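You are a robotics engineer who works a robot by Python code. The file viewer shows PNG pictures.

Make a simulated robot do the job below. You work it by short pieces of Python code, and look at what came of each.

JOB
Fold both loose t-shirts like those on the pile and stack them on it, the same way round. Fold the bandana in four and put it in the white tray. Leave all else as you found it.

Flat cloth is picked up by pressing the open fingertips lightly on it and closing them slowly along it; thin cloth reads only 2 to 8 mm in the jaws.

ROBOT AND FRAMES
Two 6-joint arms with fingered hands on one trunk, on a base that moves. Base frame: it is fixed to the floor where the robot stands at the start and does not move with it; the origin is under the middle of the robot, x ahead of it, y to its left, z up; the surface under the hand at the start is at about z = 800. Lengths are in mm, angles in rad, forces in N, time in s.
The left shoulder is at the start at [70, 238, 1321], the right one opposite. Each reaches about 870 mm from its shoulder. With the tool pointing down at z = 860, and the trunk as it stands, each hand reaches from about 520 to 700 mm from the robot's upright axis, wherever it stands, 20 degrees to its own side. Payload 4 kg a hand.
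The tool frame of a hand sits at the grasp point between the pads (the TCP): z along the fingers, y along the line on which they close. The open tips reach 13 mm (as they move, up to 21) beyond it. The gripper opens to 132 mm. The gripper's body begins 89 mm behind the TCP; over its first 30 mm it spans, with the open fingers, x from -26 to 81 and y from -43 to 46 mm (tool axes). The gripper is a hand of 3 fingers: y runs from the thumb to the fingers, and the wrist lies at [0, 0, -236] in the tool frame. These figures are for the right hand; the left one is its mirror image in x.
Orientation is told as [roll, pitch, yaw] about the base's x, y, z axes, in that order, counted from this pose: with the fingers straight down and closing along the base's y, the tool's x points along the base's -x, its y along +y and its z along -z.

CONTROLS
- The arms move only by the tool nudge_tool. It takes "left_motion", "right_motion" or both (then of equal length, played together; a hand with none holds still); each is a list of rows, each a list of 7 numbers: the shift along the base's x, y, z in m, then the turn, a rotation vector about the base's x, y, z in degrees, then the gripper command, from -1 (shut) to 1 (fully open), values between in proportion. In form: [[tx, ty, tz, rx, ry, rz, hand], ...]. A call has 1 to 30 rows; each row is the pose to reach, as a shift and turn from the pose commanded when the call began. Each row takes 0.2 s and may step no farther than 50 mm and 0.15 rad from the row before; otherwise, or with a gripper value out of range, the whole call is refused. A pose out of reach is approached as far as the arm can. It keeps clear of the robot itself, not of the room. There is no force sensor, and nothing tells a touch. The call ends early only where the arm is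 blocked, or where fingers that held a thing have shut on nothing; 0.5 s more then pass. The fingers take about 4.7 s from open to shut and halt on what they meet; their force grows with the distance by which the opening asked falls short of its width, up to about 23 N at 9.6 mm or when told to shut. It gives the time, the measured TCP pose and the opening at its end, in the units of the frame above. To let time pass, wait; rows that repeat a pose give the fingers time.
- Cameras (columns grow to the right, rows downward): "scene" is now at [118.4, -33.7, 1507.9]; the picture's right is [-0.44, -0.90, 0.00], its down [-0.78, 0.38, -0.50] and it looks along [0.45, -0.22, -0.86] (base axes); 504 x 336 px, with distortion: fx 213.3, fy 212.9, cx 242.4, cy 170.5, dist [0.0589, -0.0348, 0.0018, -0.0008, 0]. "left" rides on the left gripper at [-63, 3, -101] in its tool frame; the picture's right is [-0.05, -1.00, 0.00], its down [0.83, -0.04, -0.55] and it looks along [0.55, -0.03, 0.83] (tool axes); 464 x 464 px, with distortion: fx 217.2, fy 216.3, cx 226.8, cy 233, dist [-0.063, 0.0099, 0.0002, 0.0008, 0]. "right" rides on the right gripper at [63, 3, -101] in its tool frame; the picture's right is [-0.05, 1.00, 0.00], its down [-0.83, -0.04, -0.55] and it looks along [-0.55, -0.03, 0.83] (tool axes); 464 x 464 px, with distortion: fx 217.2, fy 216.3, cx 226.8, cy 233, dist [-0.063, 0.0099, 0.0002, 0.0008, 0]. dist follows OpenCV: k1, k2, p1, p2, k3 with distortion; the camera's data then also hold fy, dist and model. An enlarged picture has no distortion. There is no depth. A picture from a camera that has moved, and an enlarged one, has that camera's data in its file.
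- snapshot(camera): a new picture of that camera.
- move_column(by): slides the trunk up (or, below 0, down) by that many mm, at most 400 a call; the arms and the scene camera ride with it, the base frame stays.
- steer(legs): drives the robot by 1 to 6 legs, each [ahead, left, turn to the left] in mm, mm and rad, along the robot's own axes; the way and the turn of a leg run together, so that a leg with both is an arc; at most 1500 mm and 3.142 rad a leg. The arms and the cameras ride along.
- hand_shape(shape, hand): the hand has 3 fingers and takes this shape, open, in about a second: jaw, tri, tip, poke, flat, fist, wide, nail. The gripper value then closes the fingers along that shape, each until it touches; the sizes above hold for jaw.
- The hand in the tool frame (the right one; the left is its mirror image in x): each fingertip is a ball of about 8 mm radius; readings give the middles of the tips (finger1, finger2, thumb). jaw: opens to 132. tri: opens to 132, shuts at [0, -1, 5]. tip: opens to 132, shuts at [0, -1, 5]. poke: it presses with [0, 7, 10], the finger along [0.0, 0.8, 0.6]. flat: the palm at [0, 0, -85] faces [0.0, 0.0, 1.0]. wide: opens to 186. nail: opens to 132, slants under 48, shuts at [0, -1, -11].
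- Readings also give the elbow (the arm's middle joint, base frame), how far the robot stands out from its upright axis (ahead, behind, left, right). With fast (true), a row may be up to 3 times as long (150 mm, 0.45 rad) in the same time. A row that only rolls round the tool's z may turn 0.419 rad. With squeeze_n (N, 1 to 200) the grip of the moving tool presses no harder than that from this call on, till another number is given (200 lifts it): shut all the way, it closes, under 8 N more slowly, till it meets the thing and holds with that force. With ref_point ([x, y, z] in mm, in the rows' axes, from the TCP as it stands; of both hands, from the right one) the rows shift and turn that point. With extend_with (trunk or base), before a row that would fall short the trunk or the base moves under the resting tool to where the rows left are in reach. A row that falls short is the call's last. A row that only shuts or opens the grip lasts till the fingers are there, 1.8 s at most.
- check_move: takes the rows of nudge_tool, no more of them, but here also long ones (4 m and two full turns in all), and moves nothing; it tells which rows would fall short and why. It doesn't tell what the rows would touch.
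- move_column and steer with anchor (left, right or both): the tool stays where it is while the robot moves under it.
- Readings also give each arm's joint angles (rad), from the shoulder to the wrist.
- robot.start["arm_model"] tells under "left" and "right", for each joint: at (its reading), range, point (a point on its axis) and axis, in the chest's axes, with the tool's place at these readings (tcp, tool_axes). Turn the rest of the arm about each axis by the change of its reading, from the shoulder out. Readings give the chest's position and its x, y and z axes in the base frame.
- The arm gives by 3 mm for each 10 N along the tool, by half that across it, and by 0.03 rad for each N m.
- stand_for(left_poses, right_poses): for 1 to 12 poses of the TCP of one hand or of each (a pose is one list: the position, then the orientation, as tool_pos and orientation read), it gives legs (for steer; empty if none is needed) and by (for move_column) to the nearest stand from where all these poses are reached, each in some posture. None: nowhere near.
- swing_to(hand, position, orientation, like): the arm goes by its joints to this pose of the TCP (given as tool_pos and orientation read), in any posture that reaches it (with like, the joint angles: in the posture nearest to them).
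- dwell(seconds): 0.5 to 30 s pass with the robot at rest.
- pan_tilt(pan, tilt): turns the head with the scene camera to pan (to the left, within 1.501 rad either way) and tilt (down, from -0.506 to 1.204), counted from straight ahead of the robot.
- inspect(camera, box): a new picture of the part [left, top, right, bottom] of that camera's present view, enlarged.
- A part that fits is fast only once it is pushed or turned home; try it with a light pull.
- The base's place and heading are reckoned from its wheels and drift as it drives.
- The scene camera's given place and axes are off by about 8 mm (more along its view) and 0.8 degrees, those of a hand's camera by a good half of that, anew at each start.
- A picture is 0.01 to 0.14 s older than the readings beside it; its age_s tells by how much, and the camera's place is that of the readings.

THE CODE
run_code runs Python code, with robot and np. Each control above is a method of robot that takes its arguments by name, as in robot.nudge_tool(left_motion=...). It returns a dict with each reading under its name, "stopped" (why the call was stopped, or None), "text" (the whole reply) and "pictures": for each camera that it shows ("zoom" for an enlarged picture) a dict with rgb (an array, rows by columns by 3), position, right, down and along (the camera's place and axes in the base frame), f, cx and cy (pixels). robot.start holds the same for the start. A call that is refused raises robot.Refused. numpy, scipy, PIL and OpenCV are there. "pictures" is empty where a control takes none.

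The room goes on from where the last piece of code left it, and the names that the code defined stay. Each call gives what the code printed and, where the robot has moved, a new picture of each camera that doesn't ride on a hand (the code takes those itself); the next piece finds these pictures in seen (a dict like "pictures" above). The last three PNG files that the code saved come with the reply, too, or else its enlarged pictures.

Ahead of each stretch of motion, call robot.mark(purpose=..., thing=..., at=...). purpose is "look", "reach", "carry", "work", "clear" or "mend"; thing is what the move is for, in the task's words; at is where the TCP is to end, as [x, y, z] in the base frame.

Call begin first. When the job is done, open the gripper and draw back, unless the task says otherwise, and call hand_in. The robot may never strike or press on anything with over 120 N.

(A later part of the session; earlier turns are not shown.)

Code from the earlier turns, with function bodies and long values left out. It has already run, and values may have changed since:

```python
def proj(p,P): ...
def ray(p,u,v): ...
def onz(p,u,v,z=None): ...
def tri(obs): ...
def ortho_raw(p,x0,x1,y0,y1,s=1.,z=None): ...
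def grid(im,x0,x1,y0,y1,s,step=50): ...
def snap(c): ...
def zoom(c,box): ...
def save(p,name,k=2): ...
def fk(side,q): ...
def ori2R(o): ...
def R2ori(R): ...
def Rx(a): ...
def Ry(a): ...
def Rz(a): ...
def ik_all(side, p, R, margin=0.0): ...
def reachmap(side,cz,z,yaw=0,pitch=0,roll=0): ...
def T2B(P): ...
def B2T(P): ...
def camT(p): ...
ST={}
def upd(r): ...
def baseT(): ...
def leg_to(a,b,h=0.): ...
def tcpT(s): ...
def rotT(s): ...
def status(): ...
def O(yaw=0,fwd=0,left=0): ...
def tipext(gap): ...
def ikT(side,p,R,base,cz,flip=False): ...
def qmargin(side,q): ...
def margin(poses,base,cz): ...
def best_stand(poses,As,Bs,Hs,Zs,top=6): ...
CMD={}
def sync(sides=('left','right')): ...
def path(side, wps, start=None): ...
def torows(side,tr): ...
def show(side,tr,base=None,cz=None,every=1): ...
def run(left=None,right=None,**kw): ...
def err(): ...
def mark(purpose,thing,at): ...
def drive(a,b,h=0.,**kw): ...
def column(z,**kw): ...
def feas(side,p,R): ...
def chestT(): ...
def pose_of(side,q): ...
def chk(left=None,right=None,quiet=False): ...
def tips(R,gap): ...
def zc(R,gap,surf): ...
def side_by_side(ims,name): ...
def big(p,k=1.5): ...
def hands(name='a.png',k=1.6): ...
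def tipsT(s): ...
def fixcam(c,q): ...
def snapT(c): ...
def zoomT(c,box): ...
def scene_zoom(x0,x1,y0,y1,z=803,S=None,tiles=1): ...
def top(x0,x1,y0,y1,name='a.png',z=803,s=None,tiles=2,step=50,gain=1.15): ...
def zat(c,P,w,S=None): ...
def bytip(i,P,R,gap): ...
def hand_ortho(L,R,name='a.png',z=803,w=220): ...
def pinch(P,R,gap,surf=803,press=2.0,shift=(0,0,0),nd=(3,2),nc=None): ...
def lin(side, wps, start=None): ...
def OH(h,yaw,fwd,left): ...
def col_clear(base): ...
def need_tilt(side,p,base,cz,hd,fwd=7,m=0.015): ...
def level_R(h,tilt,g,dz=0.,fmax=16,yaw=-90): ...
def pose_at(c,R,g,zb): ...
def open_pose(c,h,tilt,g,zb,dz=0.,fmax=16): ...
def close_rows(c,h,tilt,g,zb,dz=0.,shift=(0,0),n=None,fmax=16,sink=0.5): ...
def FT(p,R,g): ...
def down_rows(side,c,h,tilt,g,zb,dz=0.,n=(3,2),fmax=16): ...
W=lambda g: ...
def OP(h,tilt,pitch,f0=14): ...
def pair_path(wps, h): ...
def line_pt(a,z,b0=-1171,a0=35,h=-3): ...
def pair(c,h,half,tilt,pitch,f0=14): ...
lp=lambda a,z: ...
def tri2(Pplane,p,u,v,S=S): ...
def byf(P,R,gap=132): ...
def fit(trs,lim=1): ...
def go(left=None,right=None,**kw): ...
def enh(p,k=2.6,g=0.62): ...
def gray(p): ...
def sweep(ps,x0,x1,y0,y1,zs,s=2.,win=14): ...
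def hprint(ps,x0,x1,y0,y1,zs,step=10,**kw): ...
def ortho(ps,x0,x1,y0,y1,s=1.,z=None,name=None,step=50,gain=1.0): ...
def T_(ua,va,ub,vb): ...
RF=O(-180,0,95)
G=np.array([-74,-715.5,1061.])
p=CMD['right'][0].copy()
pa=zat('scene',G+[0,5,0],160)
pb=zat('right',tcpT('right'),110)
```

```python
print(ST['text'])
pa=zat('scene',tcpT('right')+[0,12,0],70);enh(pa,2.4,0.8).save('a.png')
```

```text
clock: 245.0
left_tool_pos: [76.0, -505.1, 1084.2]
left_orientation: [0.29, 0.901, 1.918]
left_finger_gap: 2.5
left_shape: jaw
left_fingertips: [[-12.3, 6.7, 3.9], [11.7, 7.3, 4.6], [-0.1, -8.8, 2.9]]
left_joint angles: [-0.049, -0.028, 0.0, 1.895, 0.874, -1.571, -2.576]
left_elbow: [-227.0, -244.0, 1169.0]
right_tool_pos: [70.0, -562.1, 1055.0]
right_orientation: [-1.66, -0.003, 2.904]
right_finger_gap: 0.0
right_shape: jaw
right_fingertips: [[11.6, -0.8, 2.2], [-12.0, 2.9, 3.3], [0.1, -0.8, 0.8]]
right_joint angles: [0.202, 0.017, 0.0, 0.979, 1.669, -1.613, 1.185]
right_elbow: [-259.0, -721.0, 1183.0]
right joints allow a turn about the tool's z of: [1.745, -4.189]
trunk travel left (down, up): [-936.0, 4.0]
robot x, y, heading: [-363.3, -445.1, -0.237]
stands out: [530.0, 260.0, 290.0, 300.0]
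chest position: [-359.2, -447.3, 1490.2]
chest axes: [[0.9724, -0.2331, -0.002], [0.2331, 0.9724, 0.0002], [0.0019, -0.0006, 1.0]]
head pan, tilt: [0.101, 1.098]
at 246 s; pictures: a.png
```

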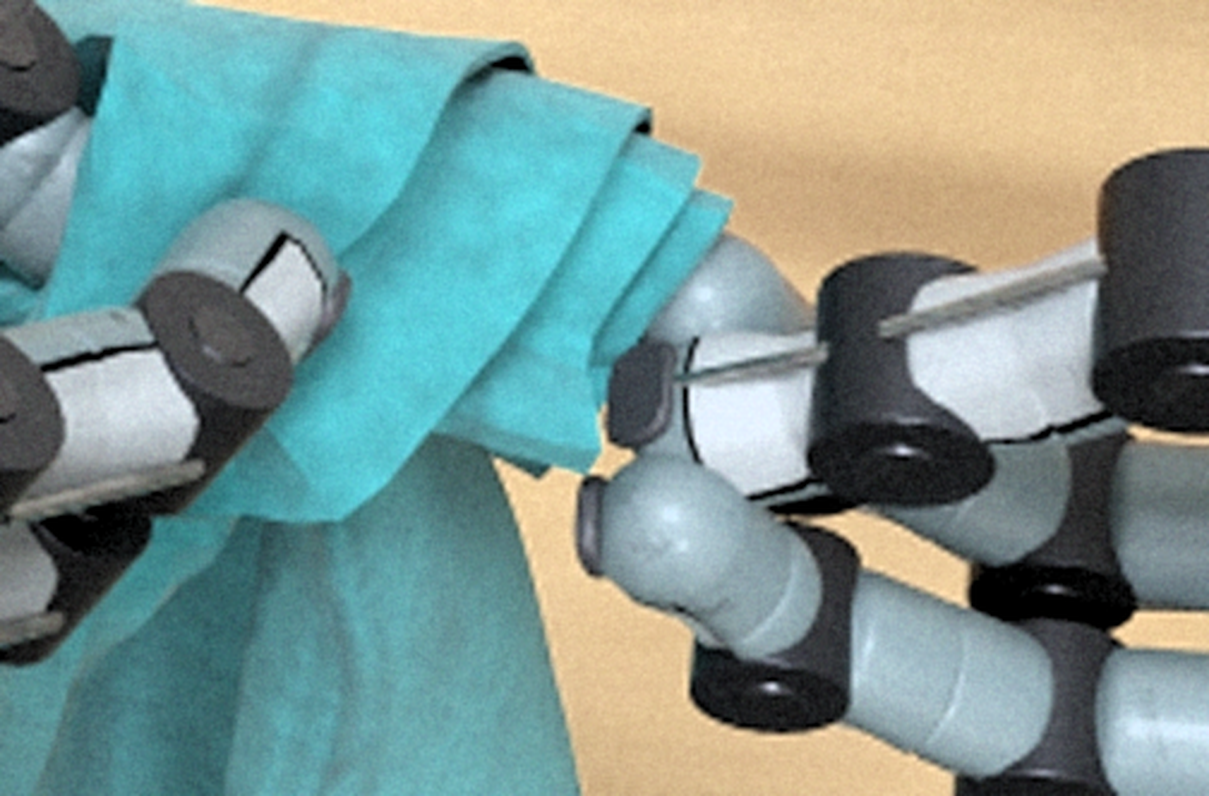

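```python
b=baseT();RL0=CMD['left'][1]
def mg(s,p,R): 
    q=ikT(s,p,R,b,1490);return round(float(qmargin(s,q)),2)
for x in (440,480):
  for y in (20,45,70):
    print(x,y,'L',[(th,mg('left',(b[0]+x,b[1]+y,1085),Rz(np.radians(th))@RL0)) for th in (0,15,30,45)],
      'L65',[(th,mg('left',(b[0]+x,b[1]+y,1085),Rz(np.radians(th))@O(-250,10,-68))) for th in (15,30,45)],
      'R',[(th,l,mg('right',(b[0]+x-10,b[1]+y-25,1020),Rz(np.radians(-th))@O(-90,0,l))) for th in (20,35,45) for l in (70,90)])
pa=zat('scene',(-90,-685,1000),200);enh(pa,2.6,0.8).save('a.png')
enh(snapT('left'),2).save('b.png')
```

```text
440 20 L [(0, 0.05), (15, -0.06), (30, -0.26), (45, -0.54)] L65 [(15, 0.09), (30, -0.07), (45, -0.31)] R [(20, 70, 0.1), (20, 90, 0.14), (35, 70, -0.0), (35, 90, 0.07), (45, 70, -0.1), (45, 90, -0.0)]
440 45 L [(0, 0.14), (15, 0.06), (30, -0.12), (45, -0.4)] L65 [(15, 0.19), (30, 0.05), (45, -0.19)] R [(20, 70, 0.02), (20, 90, 0.09), (35, 70, -0.08), (35, 90, 0.01), (45, 70, -0.19), (45, 90, -0.07)]
440 70 L [(0, 0.24), (15, 0.18), (30, 0.02), (45, -0.24)] L65 [(15, 0.29), (30, 0.16), (45, -0.06)] R [(20, 70, -0.05), (20, 90, 0.03), (35, 70, -0.16), (35, 90, -0.05), (45, 70, -0.27), (45, 90, -0.13)]
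480 20 L [(0, 0.06), (15, -0.03), (30, -0.19), (45, -0.43)] L65 [(15, 0.1), (30, -0.04), (45, -0.26)] R [(20, 70, 0.1), (20, 90, 0.15), (35, 70, 0.01), (35, 90, 0.08), (45, 70, -0.08), (45, 90, 0.01)]
480 45 L [(0, 0.15), (15, 0.07), (30, -0.08), (45, -0.31)] L65 [(15, 0.19), (30, 0.06), (45, -0.15)] R [(20, 70, 0.04), (20, 90, 0.09), (35, 70, -0.06), (35, 90, 0.02), (45, 70, -0.15), (45, 90, -0.05)]
480 70 L [(0, 0.23), (15, 0.17), (30, 0.04), (45, -0.18)] L65 [(15, 0.27), (30, 0.16), (45, -0.03)] R [(20, 70, -0.03), (20, 90, 0.04), (35, 70, -0.13), (35, 90, -0.03), (45, 70, -0.23), (45, 90, -0.11)]
at 246 s; pictures: a.png, b.png
```

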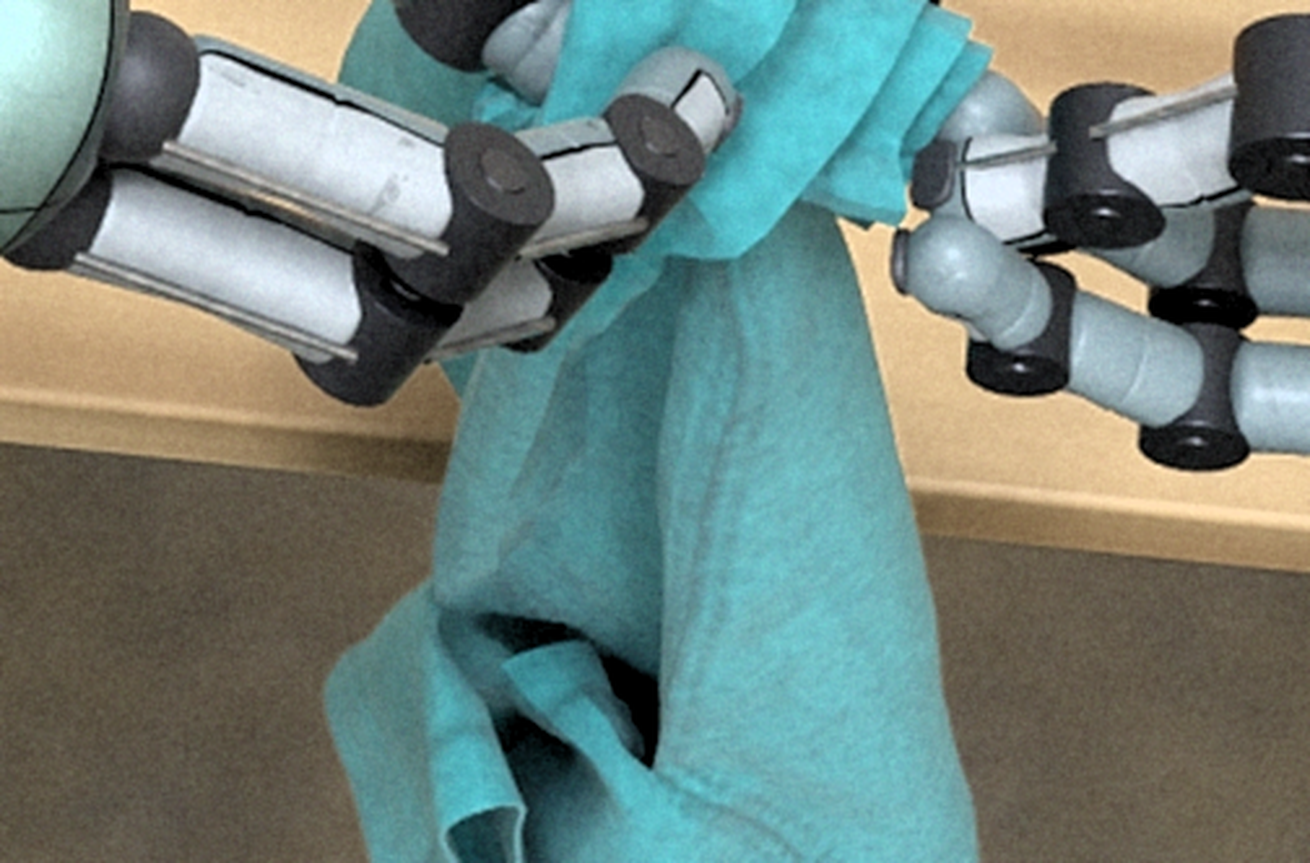

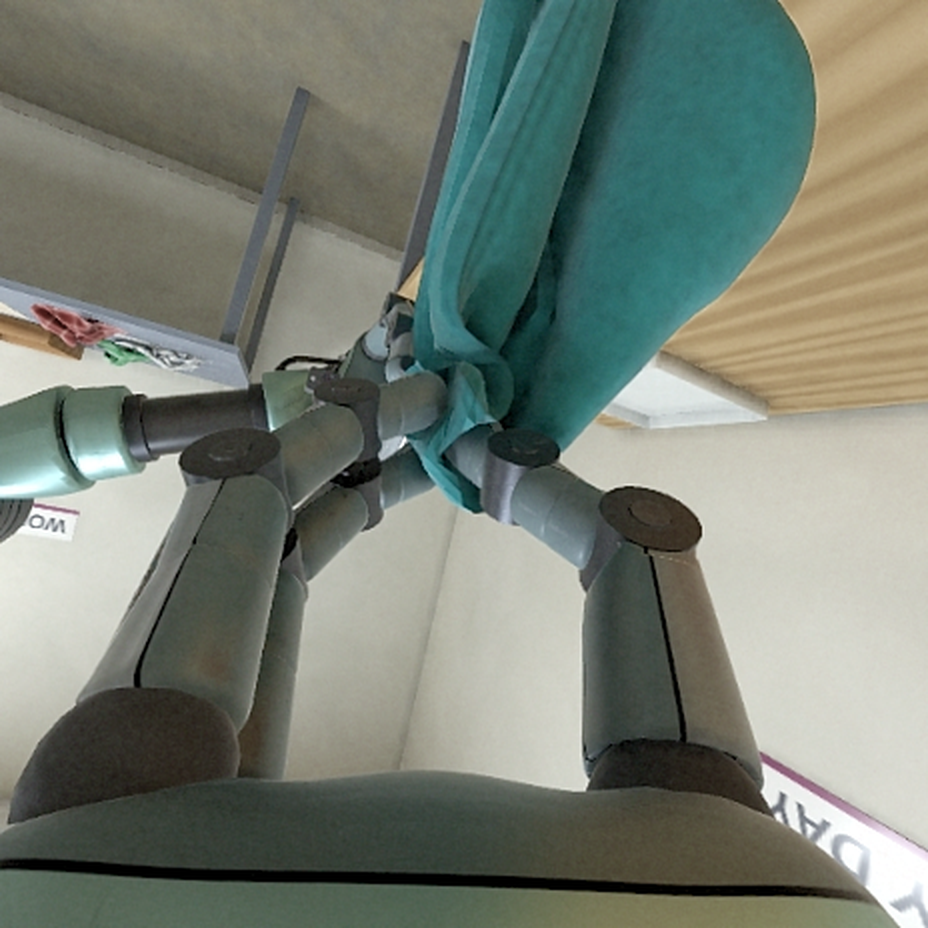

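```python
mark('mend','teal t-shirt: take the half that is caught in the left pinch',(-60,-705,992))
RG=O(-90,5,85)
R=path('right',[(3,(-69,-762,1040),O(-150,2,92),30),(6,(-61,-765,994),RG,76)])
show('right',R,every=4)
go(None,R,squeeze_n=200);status();err()
pa=zat('scene',(-70,-715,1010),260);enh(pa,2.4,0.8).save('a.png')
pb=zat('right',(-60,-705,1000),190);enh(pb,2.0,0.8).save('b.png')
```

```text
r 0 [ -71. -745. 1051.] step 15 0.18 gap 10 m 0.21 [0.22, 0.04, 0.0, 0.95, 1.67, -1.62, 1.0]
r 4 [ -67. -764. 1027.] step 7 0.18 gap 45 m 0.25 [0.23, 0.08, 0.0, 0.91, 1.64, -1.58, 0.27]
r 8 [ -61. -765.  994.] step 9 0.18 gap 76 m 0.25 [0.24, 0.08, 0.0, 0.84, 1.59, -1.5, -0.49]
right min margin 0.213 at 0 of 9
t 248.5 stopped None base [-5.18784e+02 -7.19062e+02 -1.00000e-03] chest z 1490.2
  left [ -77.6 -674.6 1084.1] [ 16.6  51.6 123.4] gap 2.5 q [-0.05, -0.03, 0.0, 1.9, 0.87, -1.57, -2.58]
  right [ -59.1 -764.9  993.7] [  7.3  85.2 -87.6] gap 76.0 q [0.22, 0.08, 0.0, 0.87, 1.6, -1.5, -0.48]
  left meas-cmd [ 1.2 -0.6 -0.9] tips [[-12.3, 6.7, 3.9], [11.7, 7.3, 4.6], [-0.1, -8.8, 2.9]] gap 2.5
  right meas-cmd [ 1.9  0.1 -0.3] tips [[12.0, 46.0, 5.0], [-12.3, 46.0, 6.3], [-0.1, -46.9, 4.2]] gap 76.0
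at 249 s; pictures: scene, a.png, b.png
```

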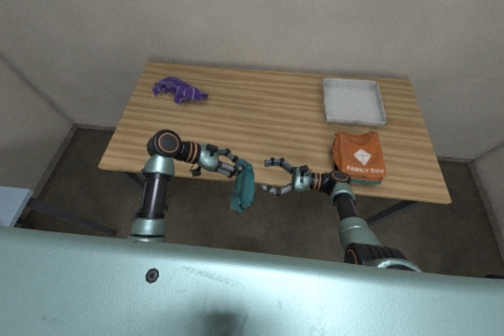

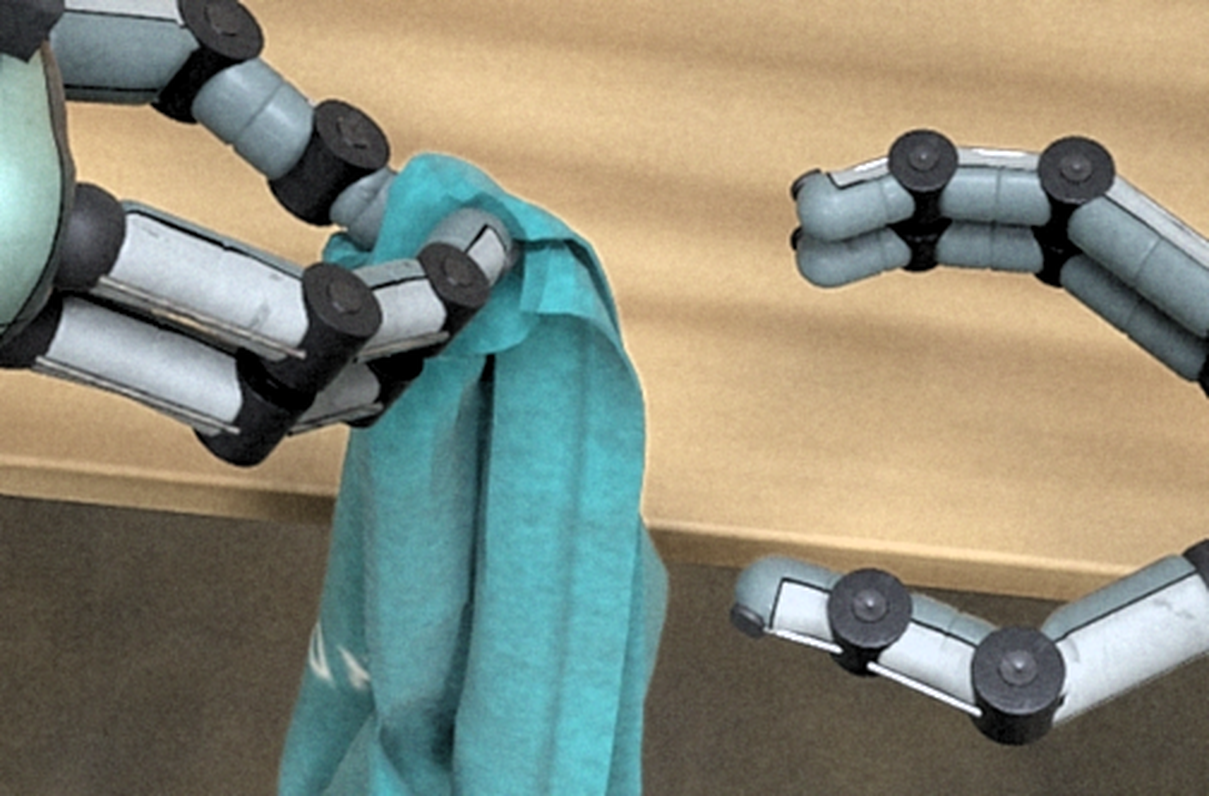

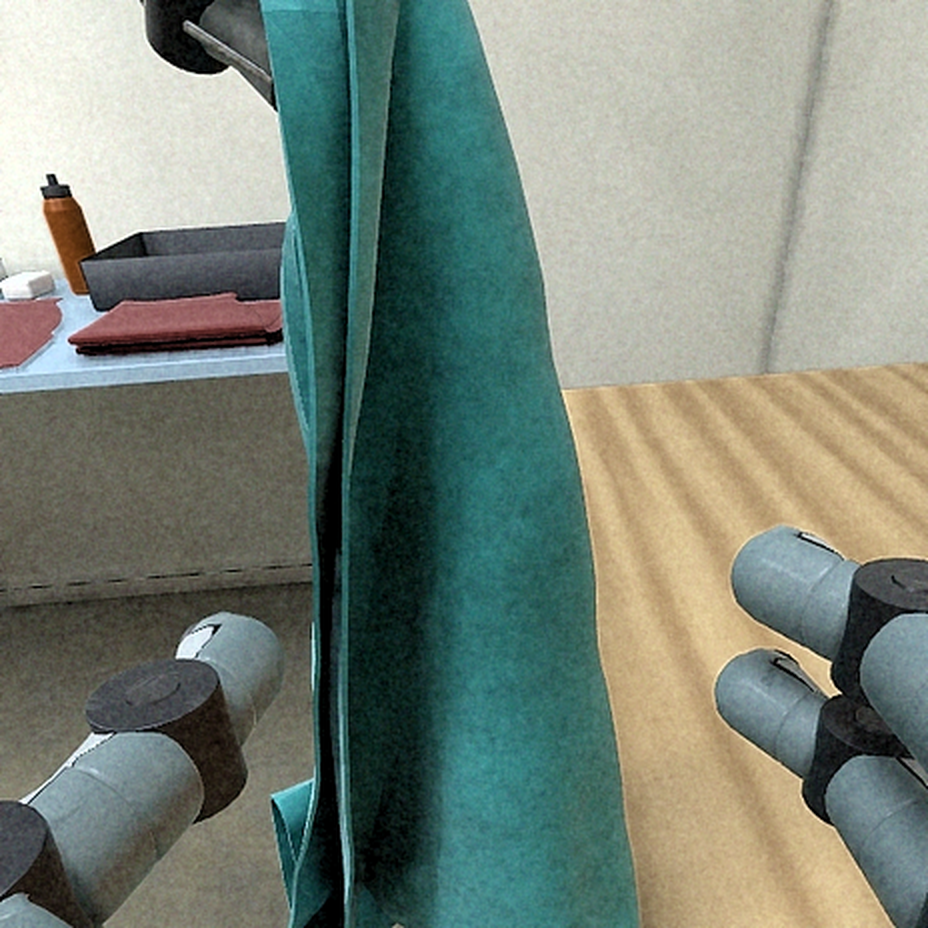

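```python
Lp,Rp=hands('h.png')
pa=zat('scene',(-80,-700,850),420);enh(pa,2.4,0.8).save('a.png')
pb=zat('right',(-80,-705,800),330);enh(pb,2.0,0.8).save('b.png')
```

```text
at 251 s; pictures: h.png, a.png, b.png
```

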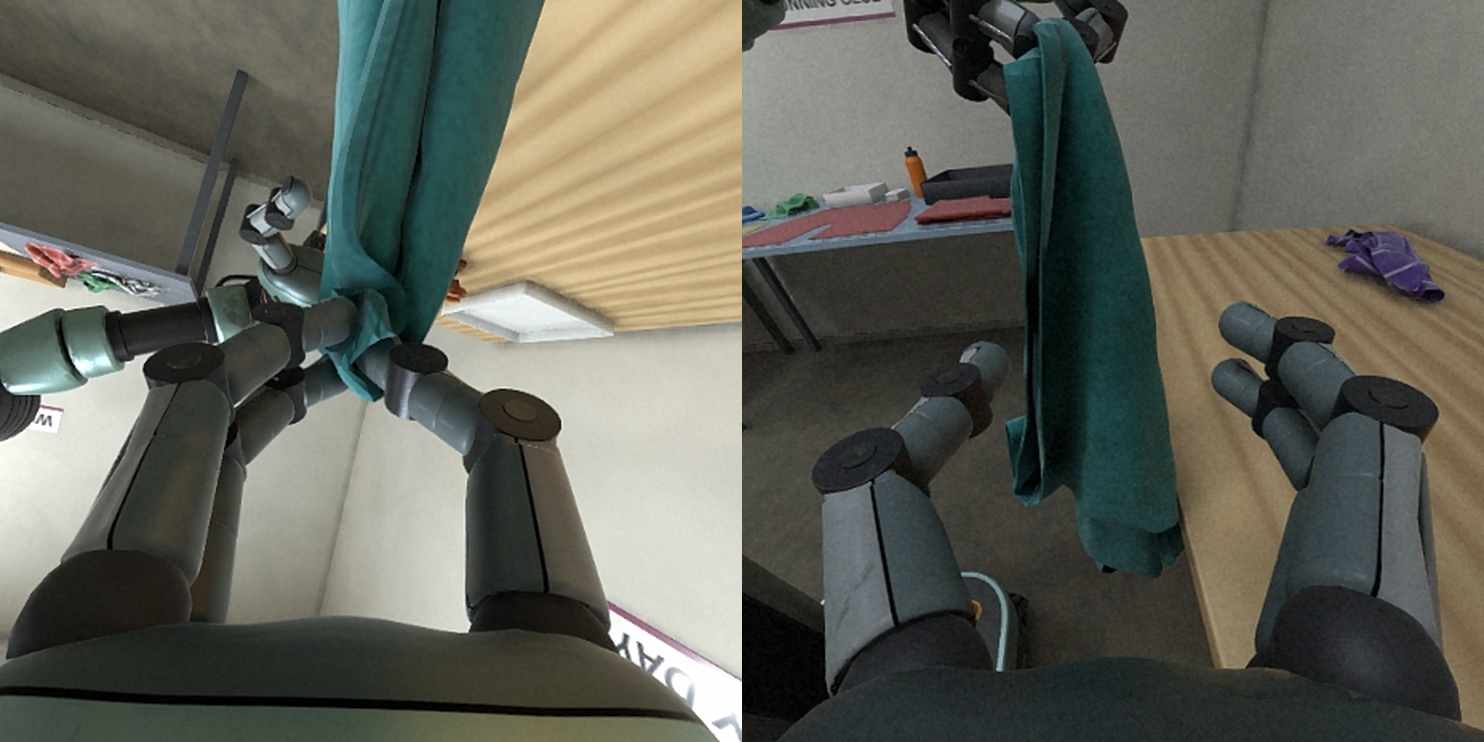

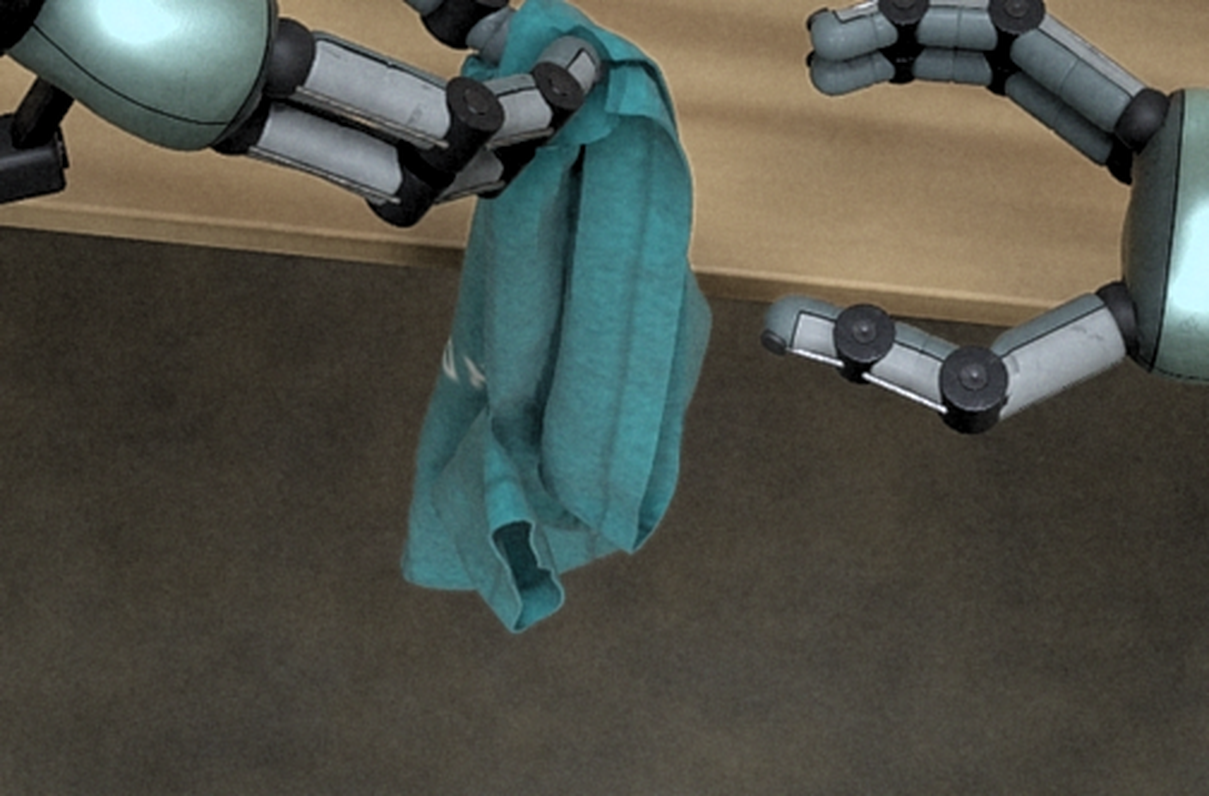

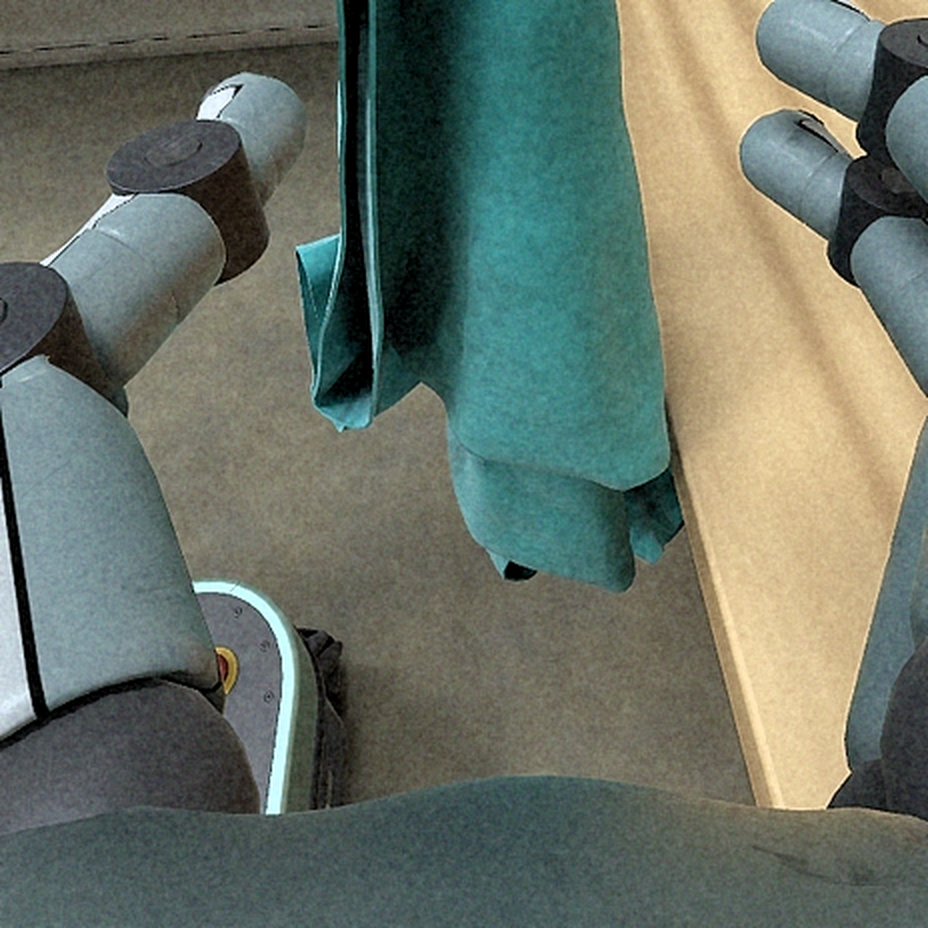

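```python
X,e=tri([(pa,635/2.4,552/2.4),(pb,341/2,430/2)]);print(X.round(1),e, 'rel to left tcp',(X-tcpT('left')).round(1))
b=baseT()
for x in (440,470):
  for y in (30,50):
    for z in (1230,1270):
      print(x,y,z,'L',[(l,mg('left',(b[0]+x,b[1]+y,z),O(-250,10,l))) for l in (-55,-62,-70)],'R',[(l,mg('right',(b[0]+x-20,b[1]+y-12,z-285),O(-90,5,l))) for l in (55,65,75,85)])
```

```text
[-125.6 -713.9  827. ] [np.float64(3.2323220041531173), np.float64(4.133074019591594)] rel to left tcp [ -48.1  -39.3 -257.1]
440 30 1230 L [(-55, 0.07), (-62, 0.16), (-70, 0.23)] R [(55, 0.02), (65, 0.08), (75, 0.11), (85, 0.13)]
440 30 1270 L [(-55, 0.06), (-62, 0.16), (-70, 0.23)] R [(55, -0.01), (65, 0.06), (75, 0.11), (85, 0.13)]
440 50 1230 L [(-55, 0.19), (-62, 0.24), (-70, 0.27)] R [(55, -0.03), (65, 0.03), (75, 0.07), (85, 0.1)]
440 50 1270 L [(-55, 0.13), (-62, 0.21), (-70, 0.23)] R [(55, -0.06), (65, 0.01), (75, 0.06), (85, 0.09)]
470 30 1230 L [(-55, 0.09), (-62, 0.16), (-70, 0.22)] R [(55, 0.03), (65, 0.08), (75, 0.12), (85, -0.07)]
470 30 1270 L [(-55, 0.08), (-62, 0.16), (-70, 0.22)] R [(55, 0.01), (65, 0.07), (75, 0.11), (85, 0.13)]
470 50 1230 L [(-55, 0.18), (-62, 0.25), (-70, 0.31)] R [(55, -0.02), (65, 0.04), (75, 0.08), (85, -1.0)]
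470 50 1270 L [(-55, 0.15), (-62, 0.26), (-70, 0.3)] R [(55, -0.04), (65, 0.03), (75, 0.07), (85, 0.09)]
at 251 s; pictures: none, as the robot has not moved
```

```python
mark('reach','teal t-shirt: second hem corner',(b[0]+412,b[1]+28,1000))
L=path('left',[(7,(b[0]+460,b[1]+52,1245),O(-250,10,-56),0)])
RG=O(-90,4,72)
R=path('right',[(7,(b[0]+412,b[1]-55,1018),RG,56)])
show('left',L,every=0);show('right',R,every=0)
go(L,R,squeeze_n=200);status();err()
Lp,Rp=hands('h.png')
Fe=tcpT('left')+[-48,-39,-257]
pa=zat('scene',Fe+[0,0,30],260);enh(pa,2.4,0.8).save('a.png')
pb=zat('right',Fe+[0,0,20],170);enh(pb,2.0,0.8).save('b.png')
```

```text
left min margin 0.150 at 0 of 7
right min margin 0.250 at 0 of 7
t 252.9 stopped None base [-5.18784e+02 -7.19062e+02 -1.00000e-03] chest z 1490.2
  left [ -57.4 -667.2 1244.6] [ 19.5  54.4 125.7] gap 1.4 q [0.2, 0.04, 0.0, 2.11, 1.04, -1.8, -2.16]
  right [-106.  -774.3 1017.1] [  4.5  72.1 -89.7] gap 55.4 q [-0.04, 0.11, 0.0, 1.45, 1.38, -1.46, -0.16]
  left meas-cmd [ 1.3 -0.2 -0.4] tips [[-12.1, 6.4, 5.1], [11.7, 6.5, 4.0], [-0.3, -6.4, 2.8]] gap 1.4
  right meas-cmd [ 0.8 -0.3 -0.9] tips [[11.9, 35.4, 4.7], [-11.6, 36.4, 4.6], [-0.4, -37.9, 4.2]] gap 55.4
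at 254 s; pictures: scene, h.png, a.png, b.png
```

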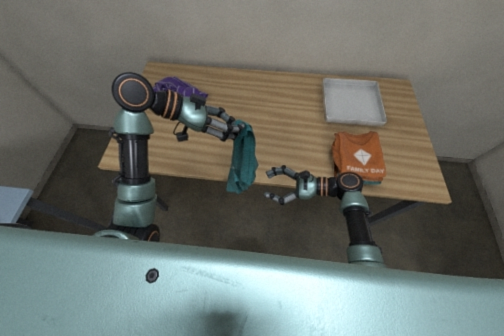

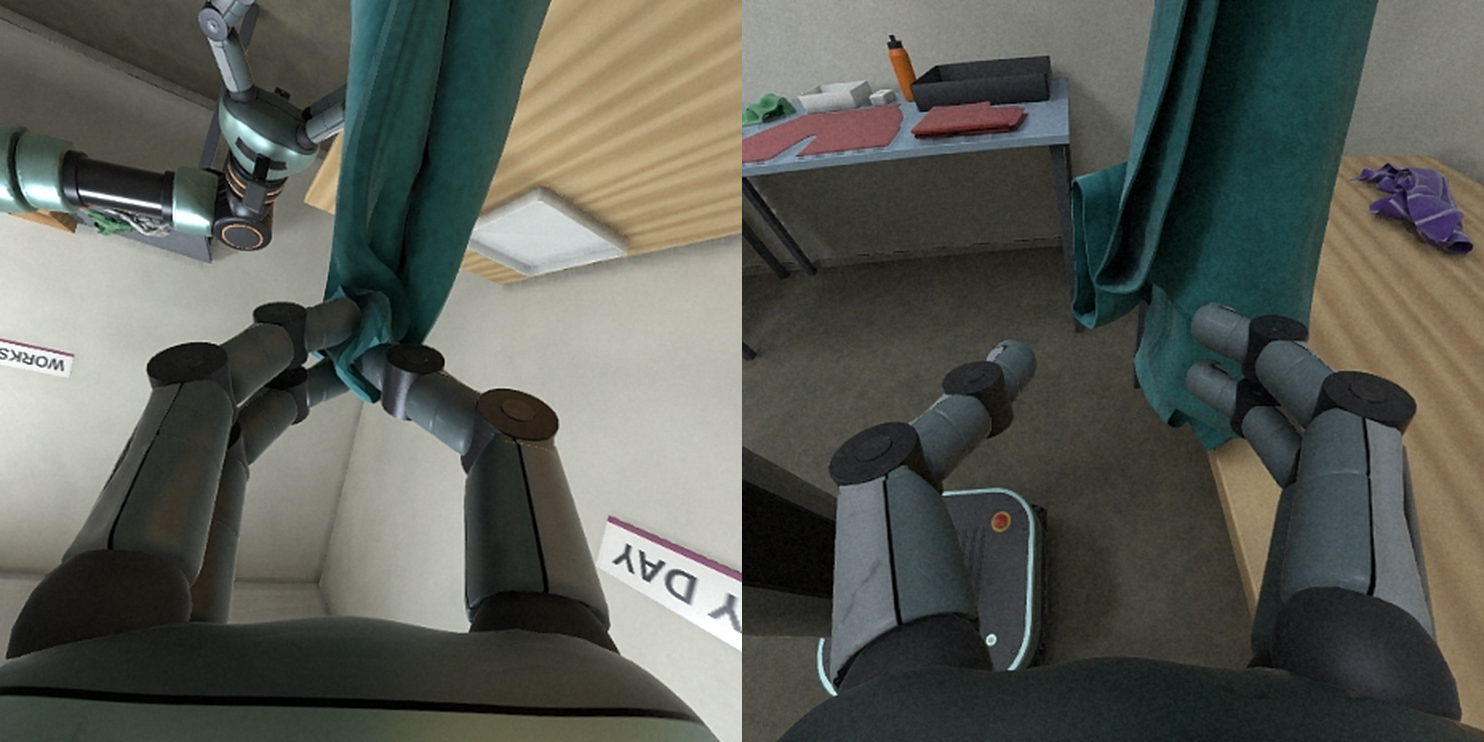

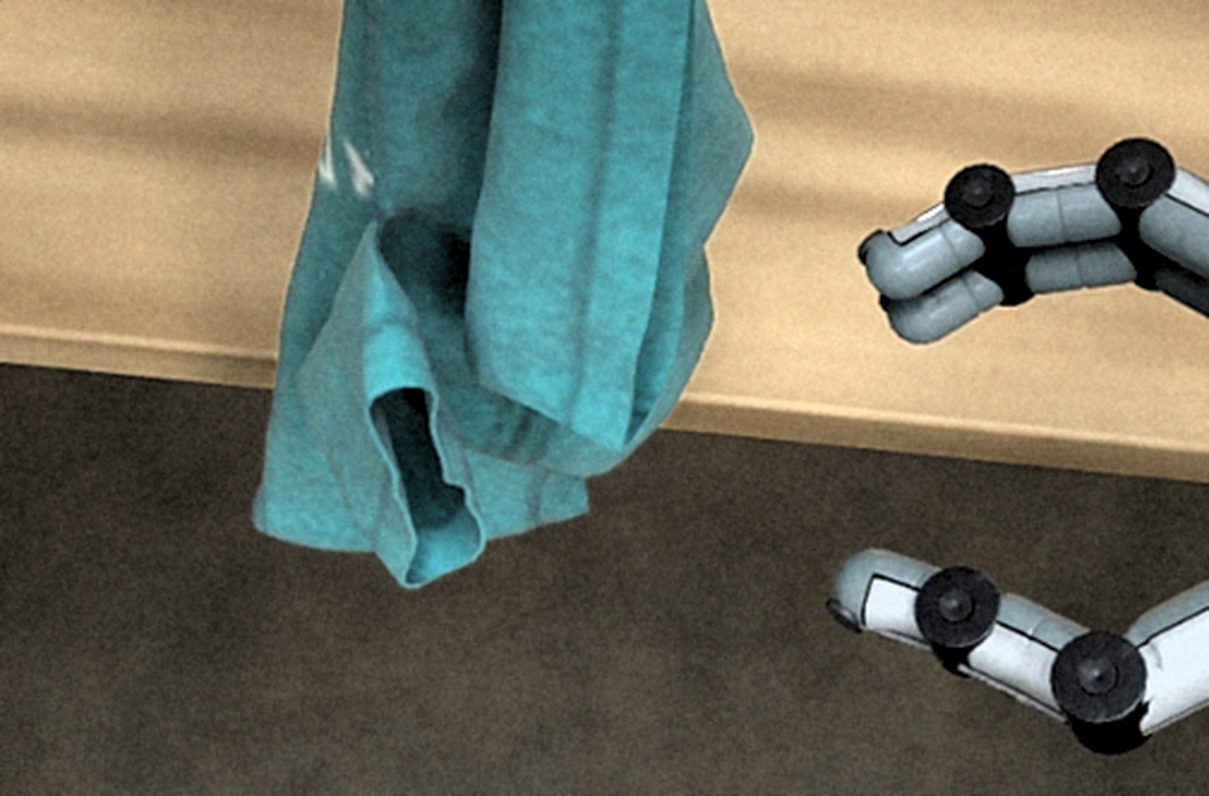

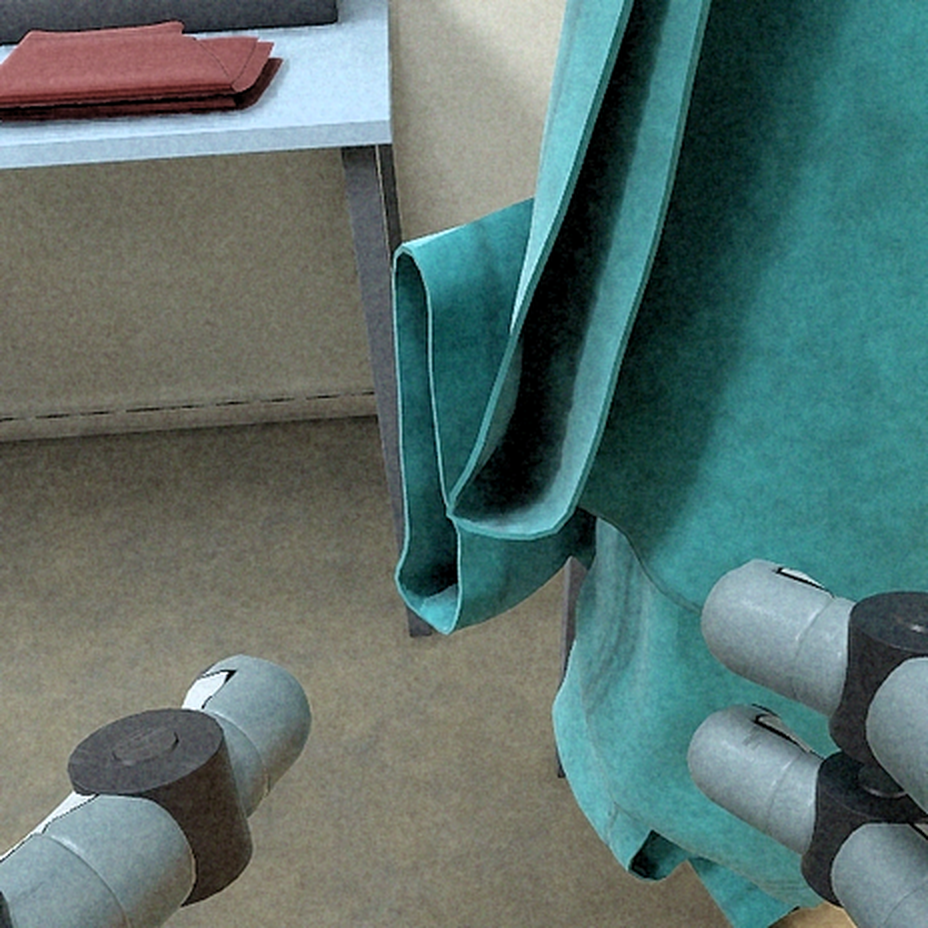

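```python
def T_(ua,va,ub,vb,ka=2.4,kb=2.0): 
    X,e=tri([(pa,ua/ka,va/ka),(pb,ub/kb,vb/kb)]);return X.round(1),np.round(e,1)
print('F',T_(625,447,450,515))
print('tips img',T_(895,265,752,612),T_(870,585,262,705));print(np.round(tipsT('right'),1))
# hem edges 25 and 50 mm up
for vb,ub in ((440,485),(350,512)):
    best=min((T_(np.interp(v,[200,340,447],[665,642,627]),v,ub,vb) for v in range(200,447,4)),key=lambda t:t[1].sum());print('back edge',best)
for vb,ub in ((500,578),(440,600),(350,628)):
    best=min((T_(np.interp(v,[200,300,380,447],[682,668,655,635]),v,ub,vb) for v in range(200,447,4)),key=lambda t:t[1].sum());print('front edge',best)
print('sleeve',T_(412,585,447,632),T_(375,400,400,250))
```

```text
F (array([-109.6, -711.2, 1003.6]), array([1.3, 1.7]))
tips img (array([ -70.7, -767. , 1026.9]), array([0.3, 0.6])) (array([-140. , -765.7, 1013.5]), array([2.6, 4.6]))
[[ -70.3 -768.7 1027.8]
 [ -69.3 -776.1 1005.5]
 [-143.5 -767.8 1014.5]]
back edge (array([-101.7, -712.6, 1020.7]), array([0.4, 0.6]))
back edge (array([ -97.3, -713.1, 1036.9]), array([0.2, 0.4]))
front edge (array([ -85.4, -717.4, 1010. ]), array([0.1, 0.1]))
front edge (array([ -82.4, -717.9, 1022.5]), array([0.1, 0.1]))
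front edge (array([ -79.3, -718.3, 1038.4]), array([0.1, 0.1]))
sleeve (array([-113.9, -661.3,  921.7]), array([5.1, 5. ])) (array([-115.2, -656.9, 1030.1]), array([1.5, 1.9]))
at 254 s; pictures: none, as the robot has not moved
```

```python
G=np.array([-94.5,-697,1022.])
R=path('right',[(3,G+[-1,-38,8],RG,42),(4,G,RG,40)])
show('right',R,every=0);go(None,R)
pb=zat('right',G,130);enh(pb,1.6,0.8).save('b.png')
pa=zat('scene',G,200);enh(pa,1.8,0.8).save('a.png');status()
```

```text
right min margin 0.078 at 6 of 7
t 255.7 stopped None base [-5.18784e+02 -7.19062e+02 -1.00000e-03] chest z 1490.2
  left [ -57.2 -666.7 1244. ] [ 19.5  54.5 125.7] gap 1.4 q [0.2, 0.04, 0.0, 2.11, 1.04, -1.79, -2.16]
  right [ -93.1 -696.7 1021.7] [  4.4  72.1 -89.8] gap 39.6 q [-0.01, -0.09, 0.0, 1.43, 1.18, -1.44, -0.14]
at 256 s; pictures: scene, b.png, a.png
```

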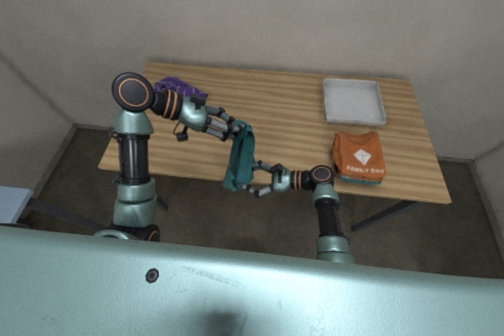

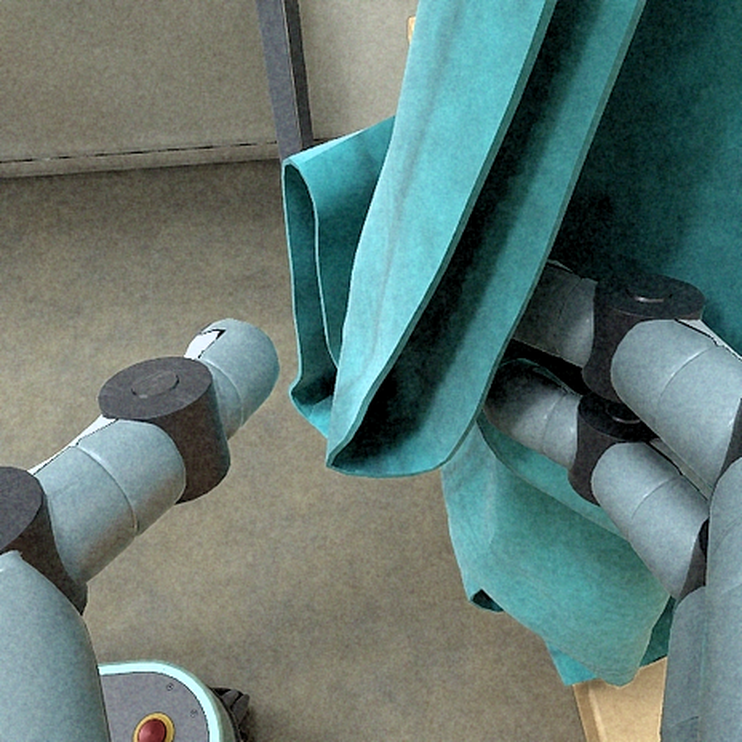

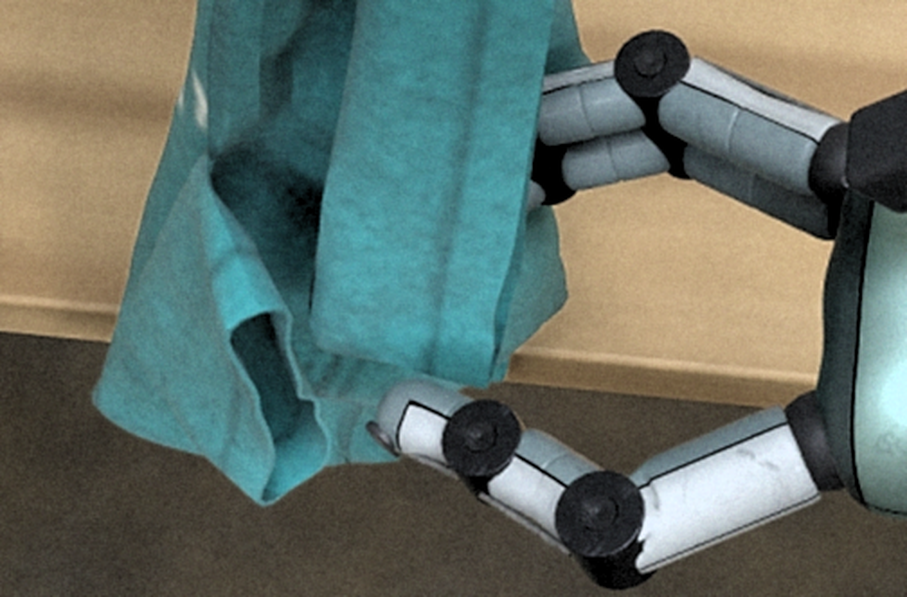

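```python
go(None,lin('right',[(7,G+[0,1,0],RG,0),(1,None,None,0)]));status();err()
assert ST['right_finger_gap']>0.8 or abs(ST['right_fingertips'][2][1])>3
mark('work','teal t-shirt: spread by both hem corners',(b[0]+430,b[1]-135,1060))
L=path('left',[(5,(b[0]+450,b[1]+95,1165),O(-248,10,-45),0),(6,(b[0]+430,b[1]+135,1060),O(-245,10,-30),0)])
R=path('right',[(5,(b[0]+425,b[1]-65,1040),O(-90,7,55),0),(6,(b[0]+430,b[1]-135,1060),O(-90,10,30),0)])
show('left',L,every=5);show('right',R,every=5)
print([round(np.linalg.norm(l[0]-r[0])) for l,r in zip(L,R)])
go(L,R);status();err()
Lp,Rp=hands('h.png')
pa=zat('scene',(b[0]+430,b[1],900),700);enh(pa,2.4,0.8).save('a.png')
```

```text
t 259.7 stopped None base [-5.18784e+02 -7.19062e+02 -1.00000e-03] chest z 1490.2
  left [ -57.2 -667.  1244. ] [ 19.5  54.4 125.7] gap 1.4 q [0.2, 0.04, 0.0, 2.11, 1.04, -1.79, -2.16]
  right [ -93.  -695.8 1021.4] [  4.3  72.1 -89.9] gap 7.2 q [-0.01, -0.09, 0.0, 1.43, 1.18, -1.44, -0.14]
  left meas-cmd [ 1.6  0.1 -1. ] tips [[-12.1, 6.4, 5.1], [11.7, 6.5, 4.0], [-0.3, -6.4, 2.8]] gap 1.4
  right meas-cmd [ 1.5  0.2 -0.6] tips [[11.9, 7.9, 3.0], [-11.8, 6.7, 3.0], [0.7, -3.9, -0.7]] gap 7.2
l 0 [ -60. -658. 1230.] step 18 0.04 gap 0 m 0.21 [0.2, 0.06, 0.0, 2.09, 1.02, -1.8, -2.19]
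l 5 [ -71. -617. 1148.] step 19 0.04 gap 0 m 0.23 [0.08, 0.11, 0.0, 2.05, 0.86, -1.78, -2.33]
l 10 [ -89. -584. 1060.] step 19 0.04 gap 0 m 0.23 [-0.04, 0.06, 0.0, 2.0, 0.58, -1.72, -2.49]
left min margin 0.211 at 0 of 11
r 0 [ -94. -716. 1026.] step 20 0.06 gap 0 m 0.11 [-0.01, -0.06, 0.0, 1.49, 1.15, -1.45, -0.09]
r 5 [ -93. -798. 1043.] step 14 0.07 gap 0 m 0.25 [-0.06, 0.08, 0.0, 1.79, 0.95, -1.53, 0.13]
r 10 [ -89. -854. 1060.] step 10 0.07 gap 0 m 0.23 [-0.04, 0.06, 0.0, 1.99, 0.58, -1.72, 0.21]
right min margin 0.110 at 0 of 11
[215, 206, 202, 202, 205, 210, 219, 230, 243, 256, 270]
t 262.4 stopped None base [-5.18784e+02 -7.19062e+02 -1.00000e-03] chest z 1490.2
  left [ -87.2 -584.  1059.1] [  5.1  31.3 119.3] gap 1.1 q [-0.05, 0.07, 0.0, 2.01, 0.59, -1.72, -2.48]
  right [ -87.7 -853.1 1059.5] [ 10.1  29.8 -89.7] gap 5.0 q [-0.05, 0.05, 0.0, 2.01, 0.57, -1.72, 0.21]
  left meas-cmd [ 1.6  0.1 -0.9] tips [[-12.1, 6.4, 5.1], [12.2, 5.8, 4.3], [-0.3, -6.4, 2.8]] gap 1.1
  right meas-cmd [ 1.1  0.9 -0.5] tips [[11.4, 8.2, 3.7], [-11.8, 6.7, 3.0], [0.4, -4.0, 0.7]] gap 5.0
at 263 s; pictures: scene, h.png, a.png
```

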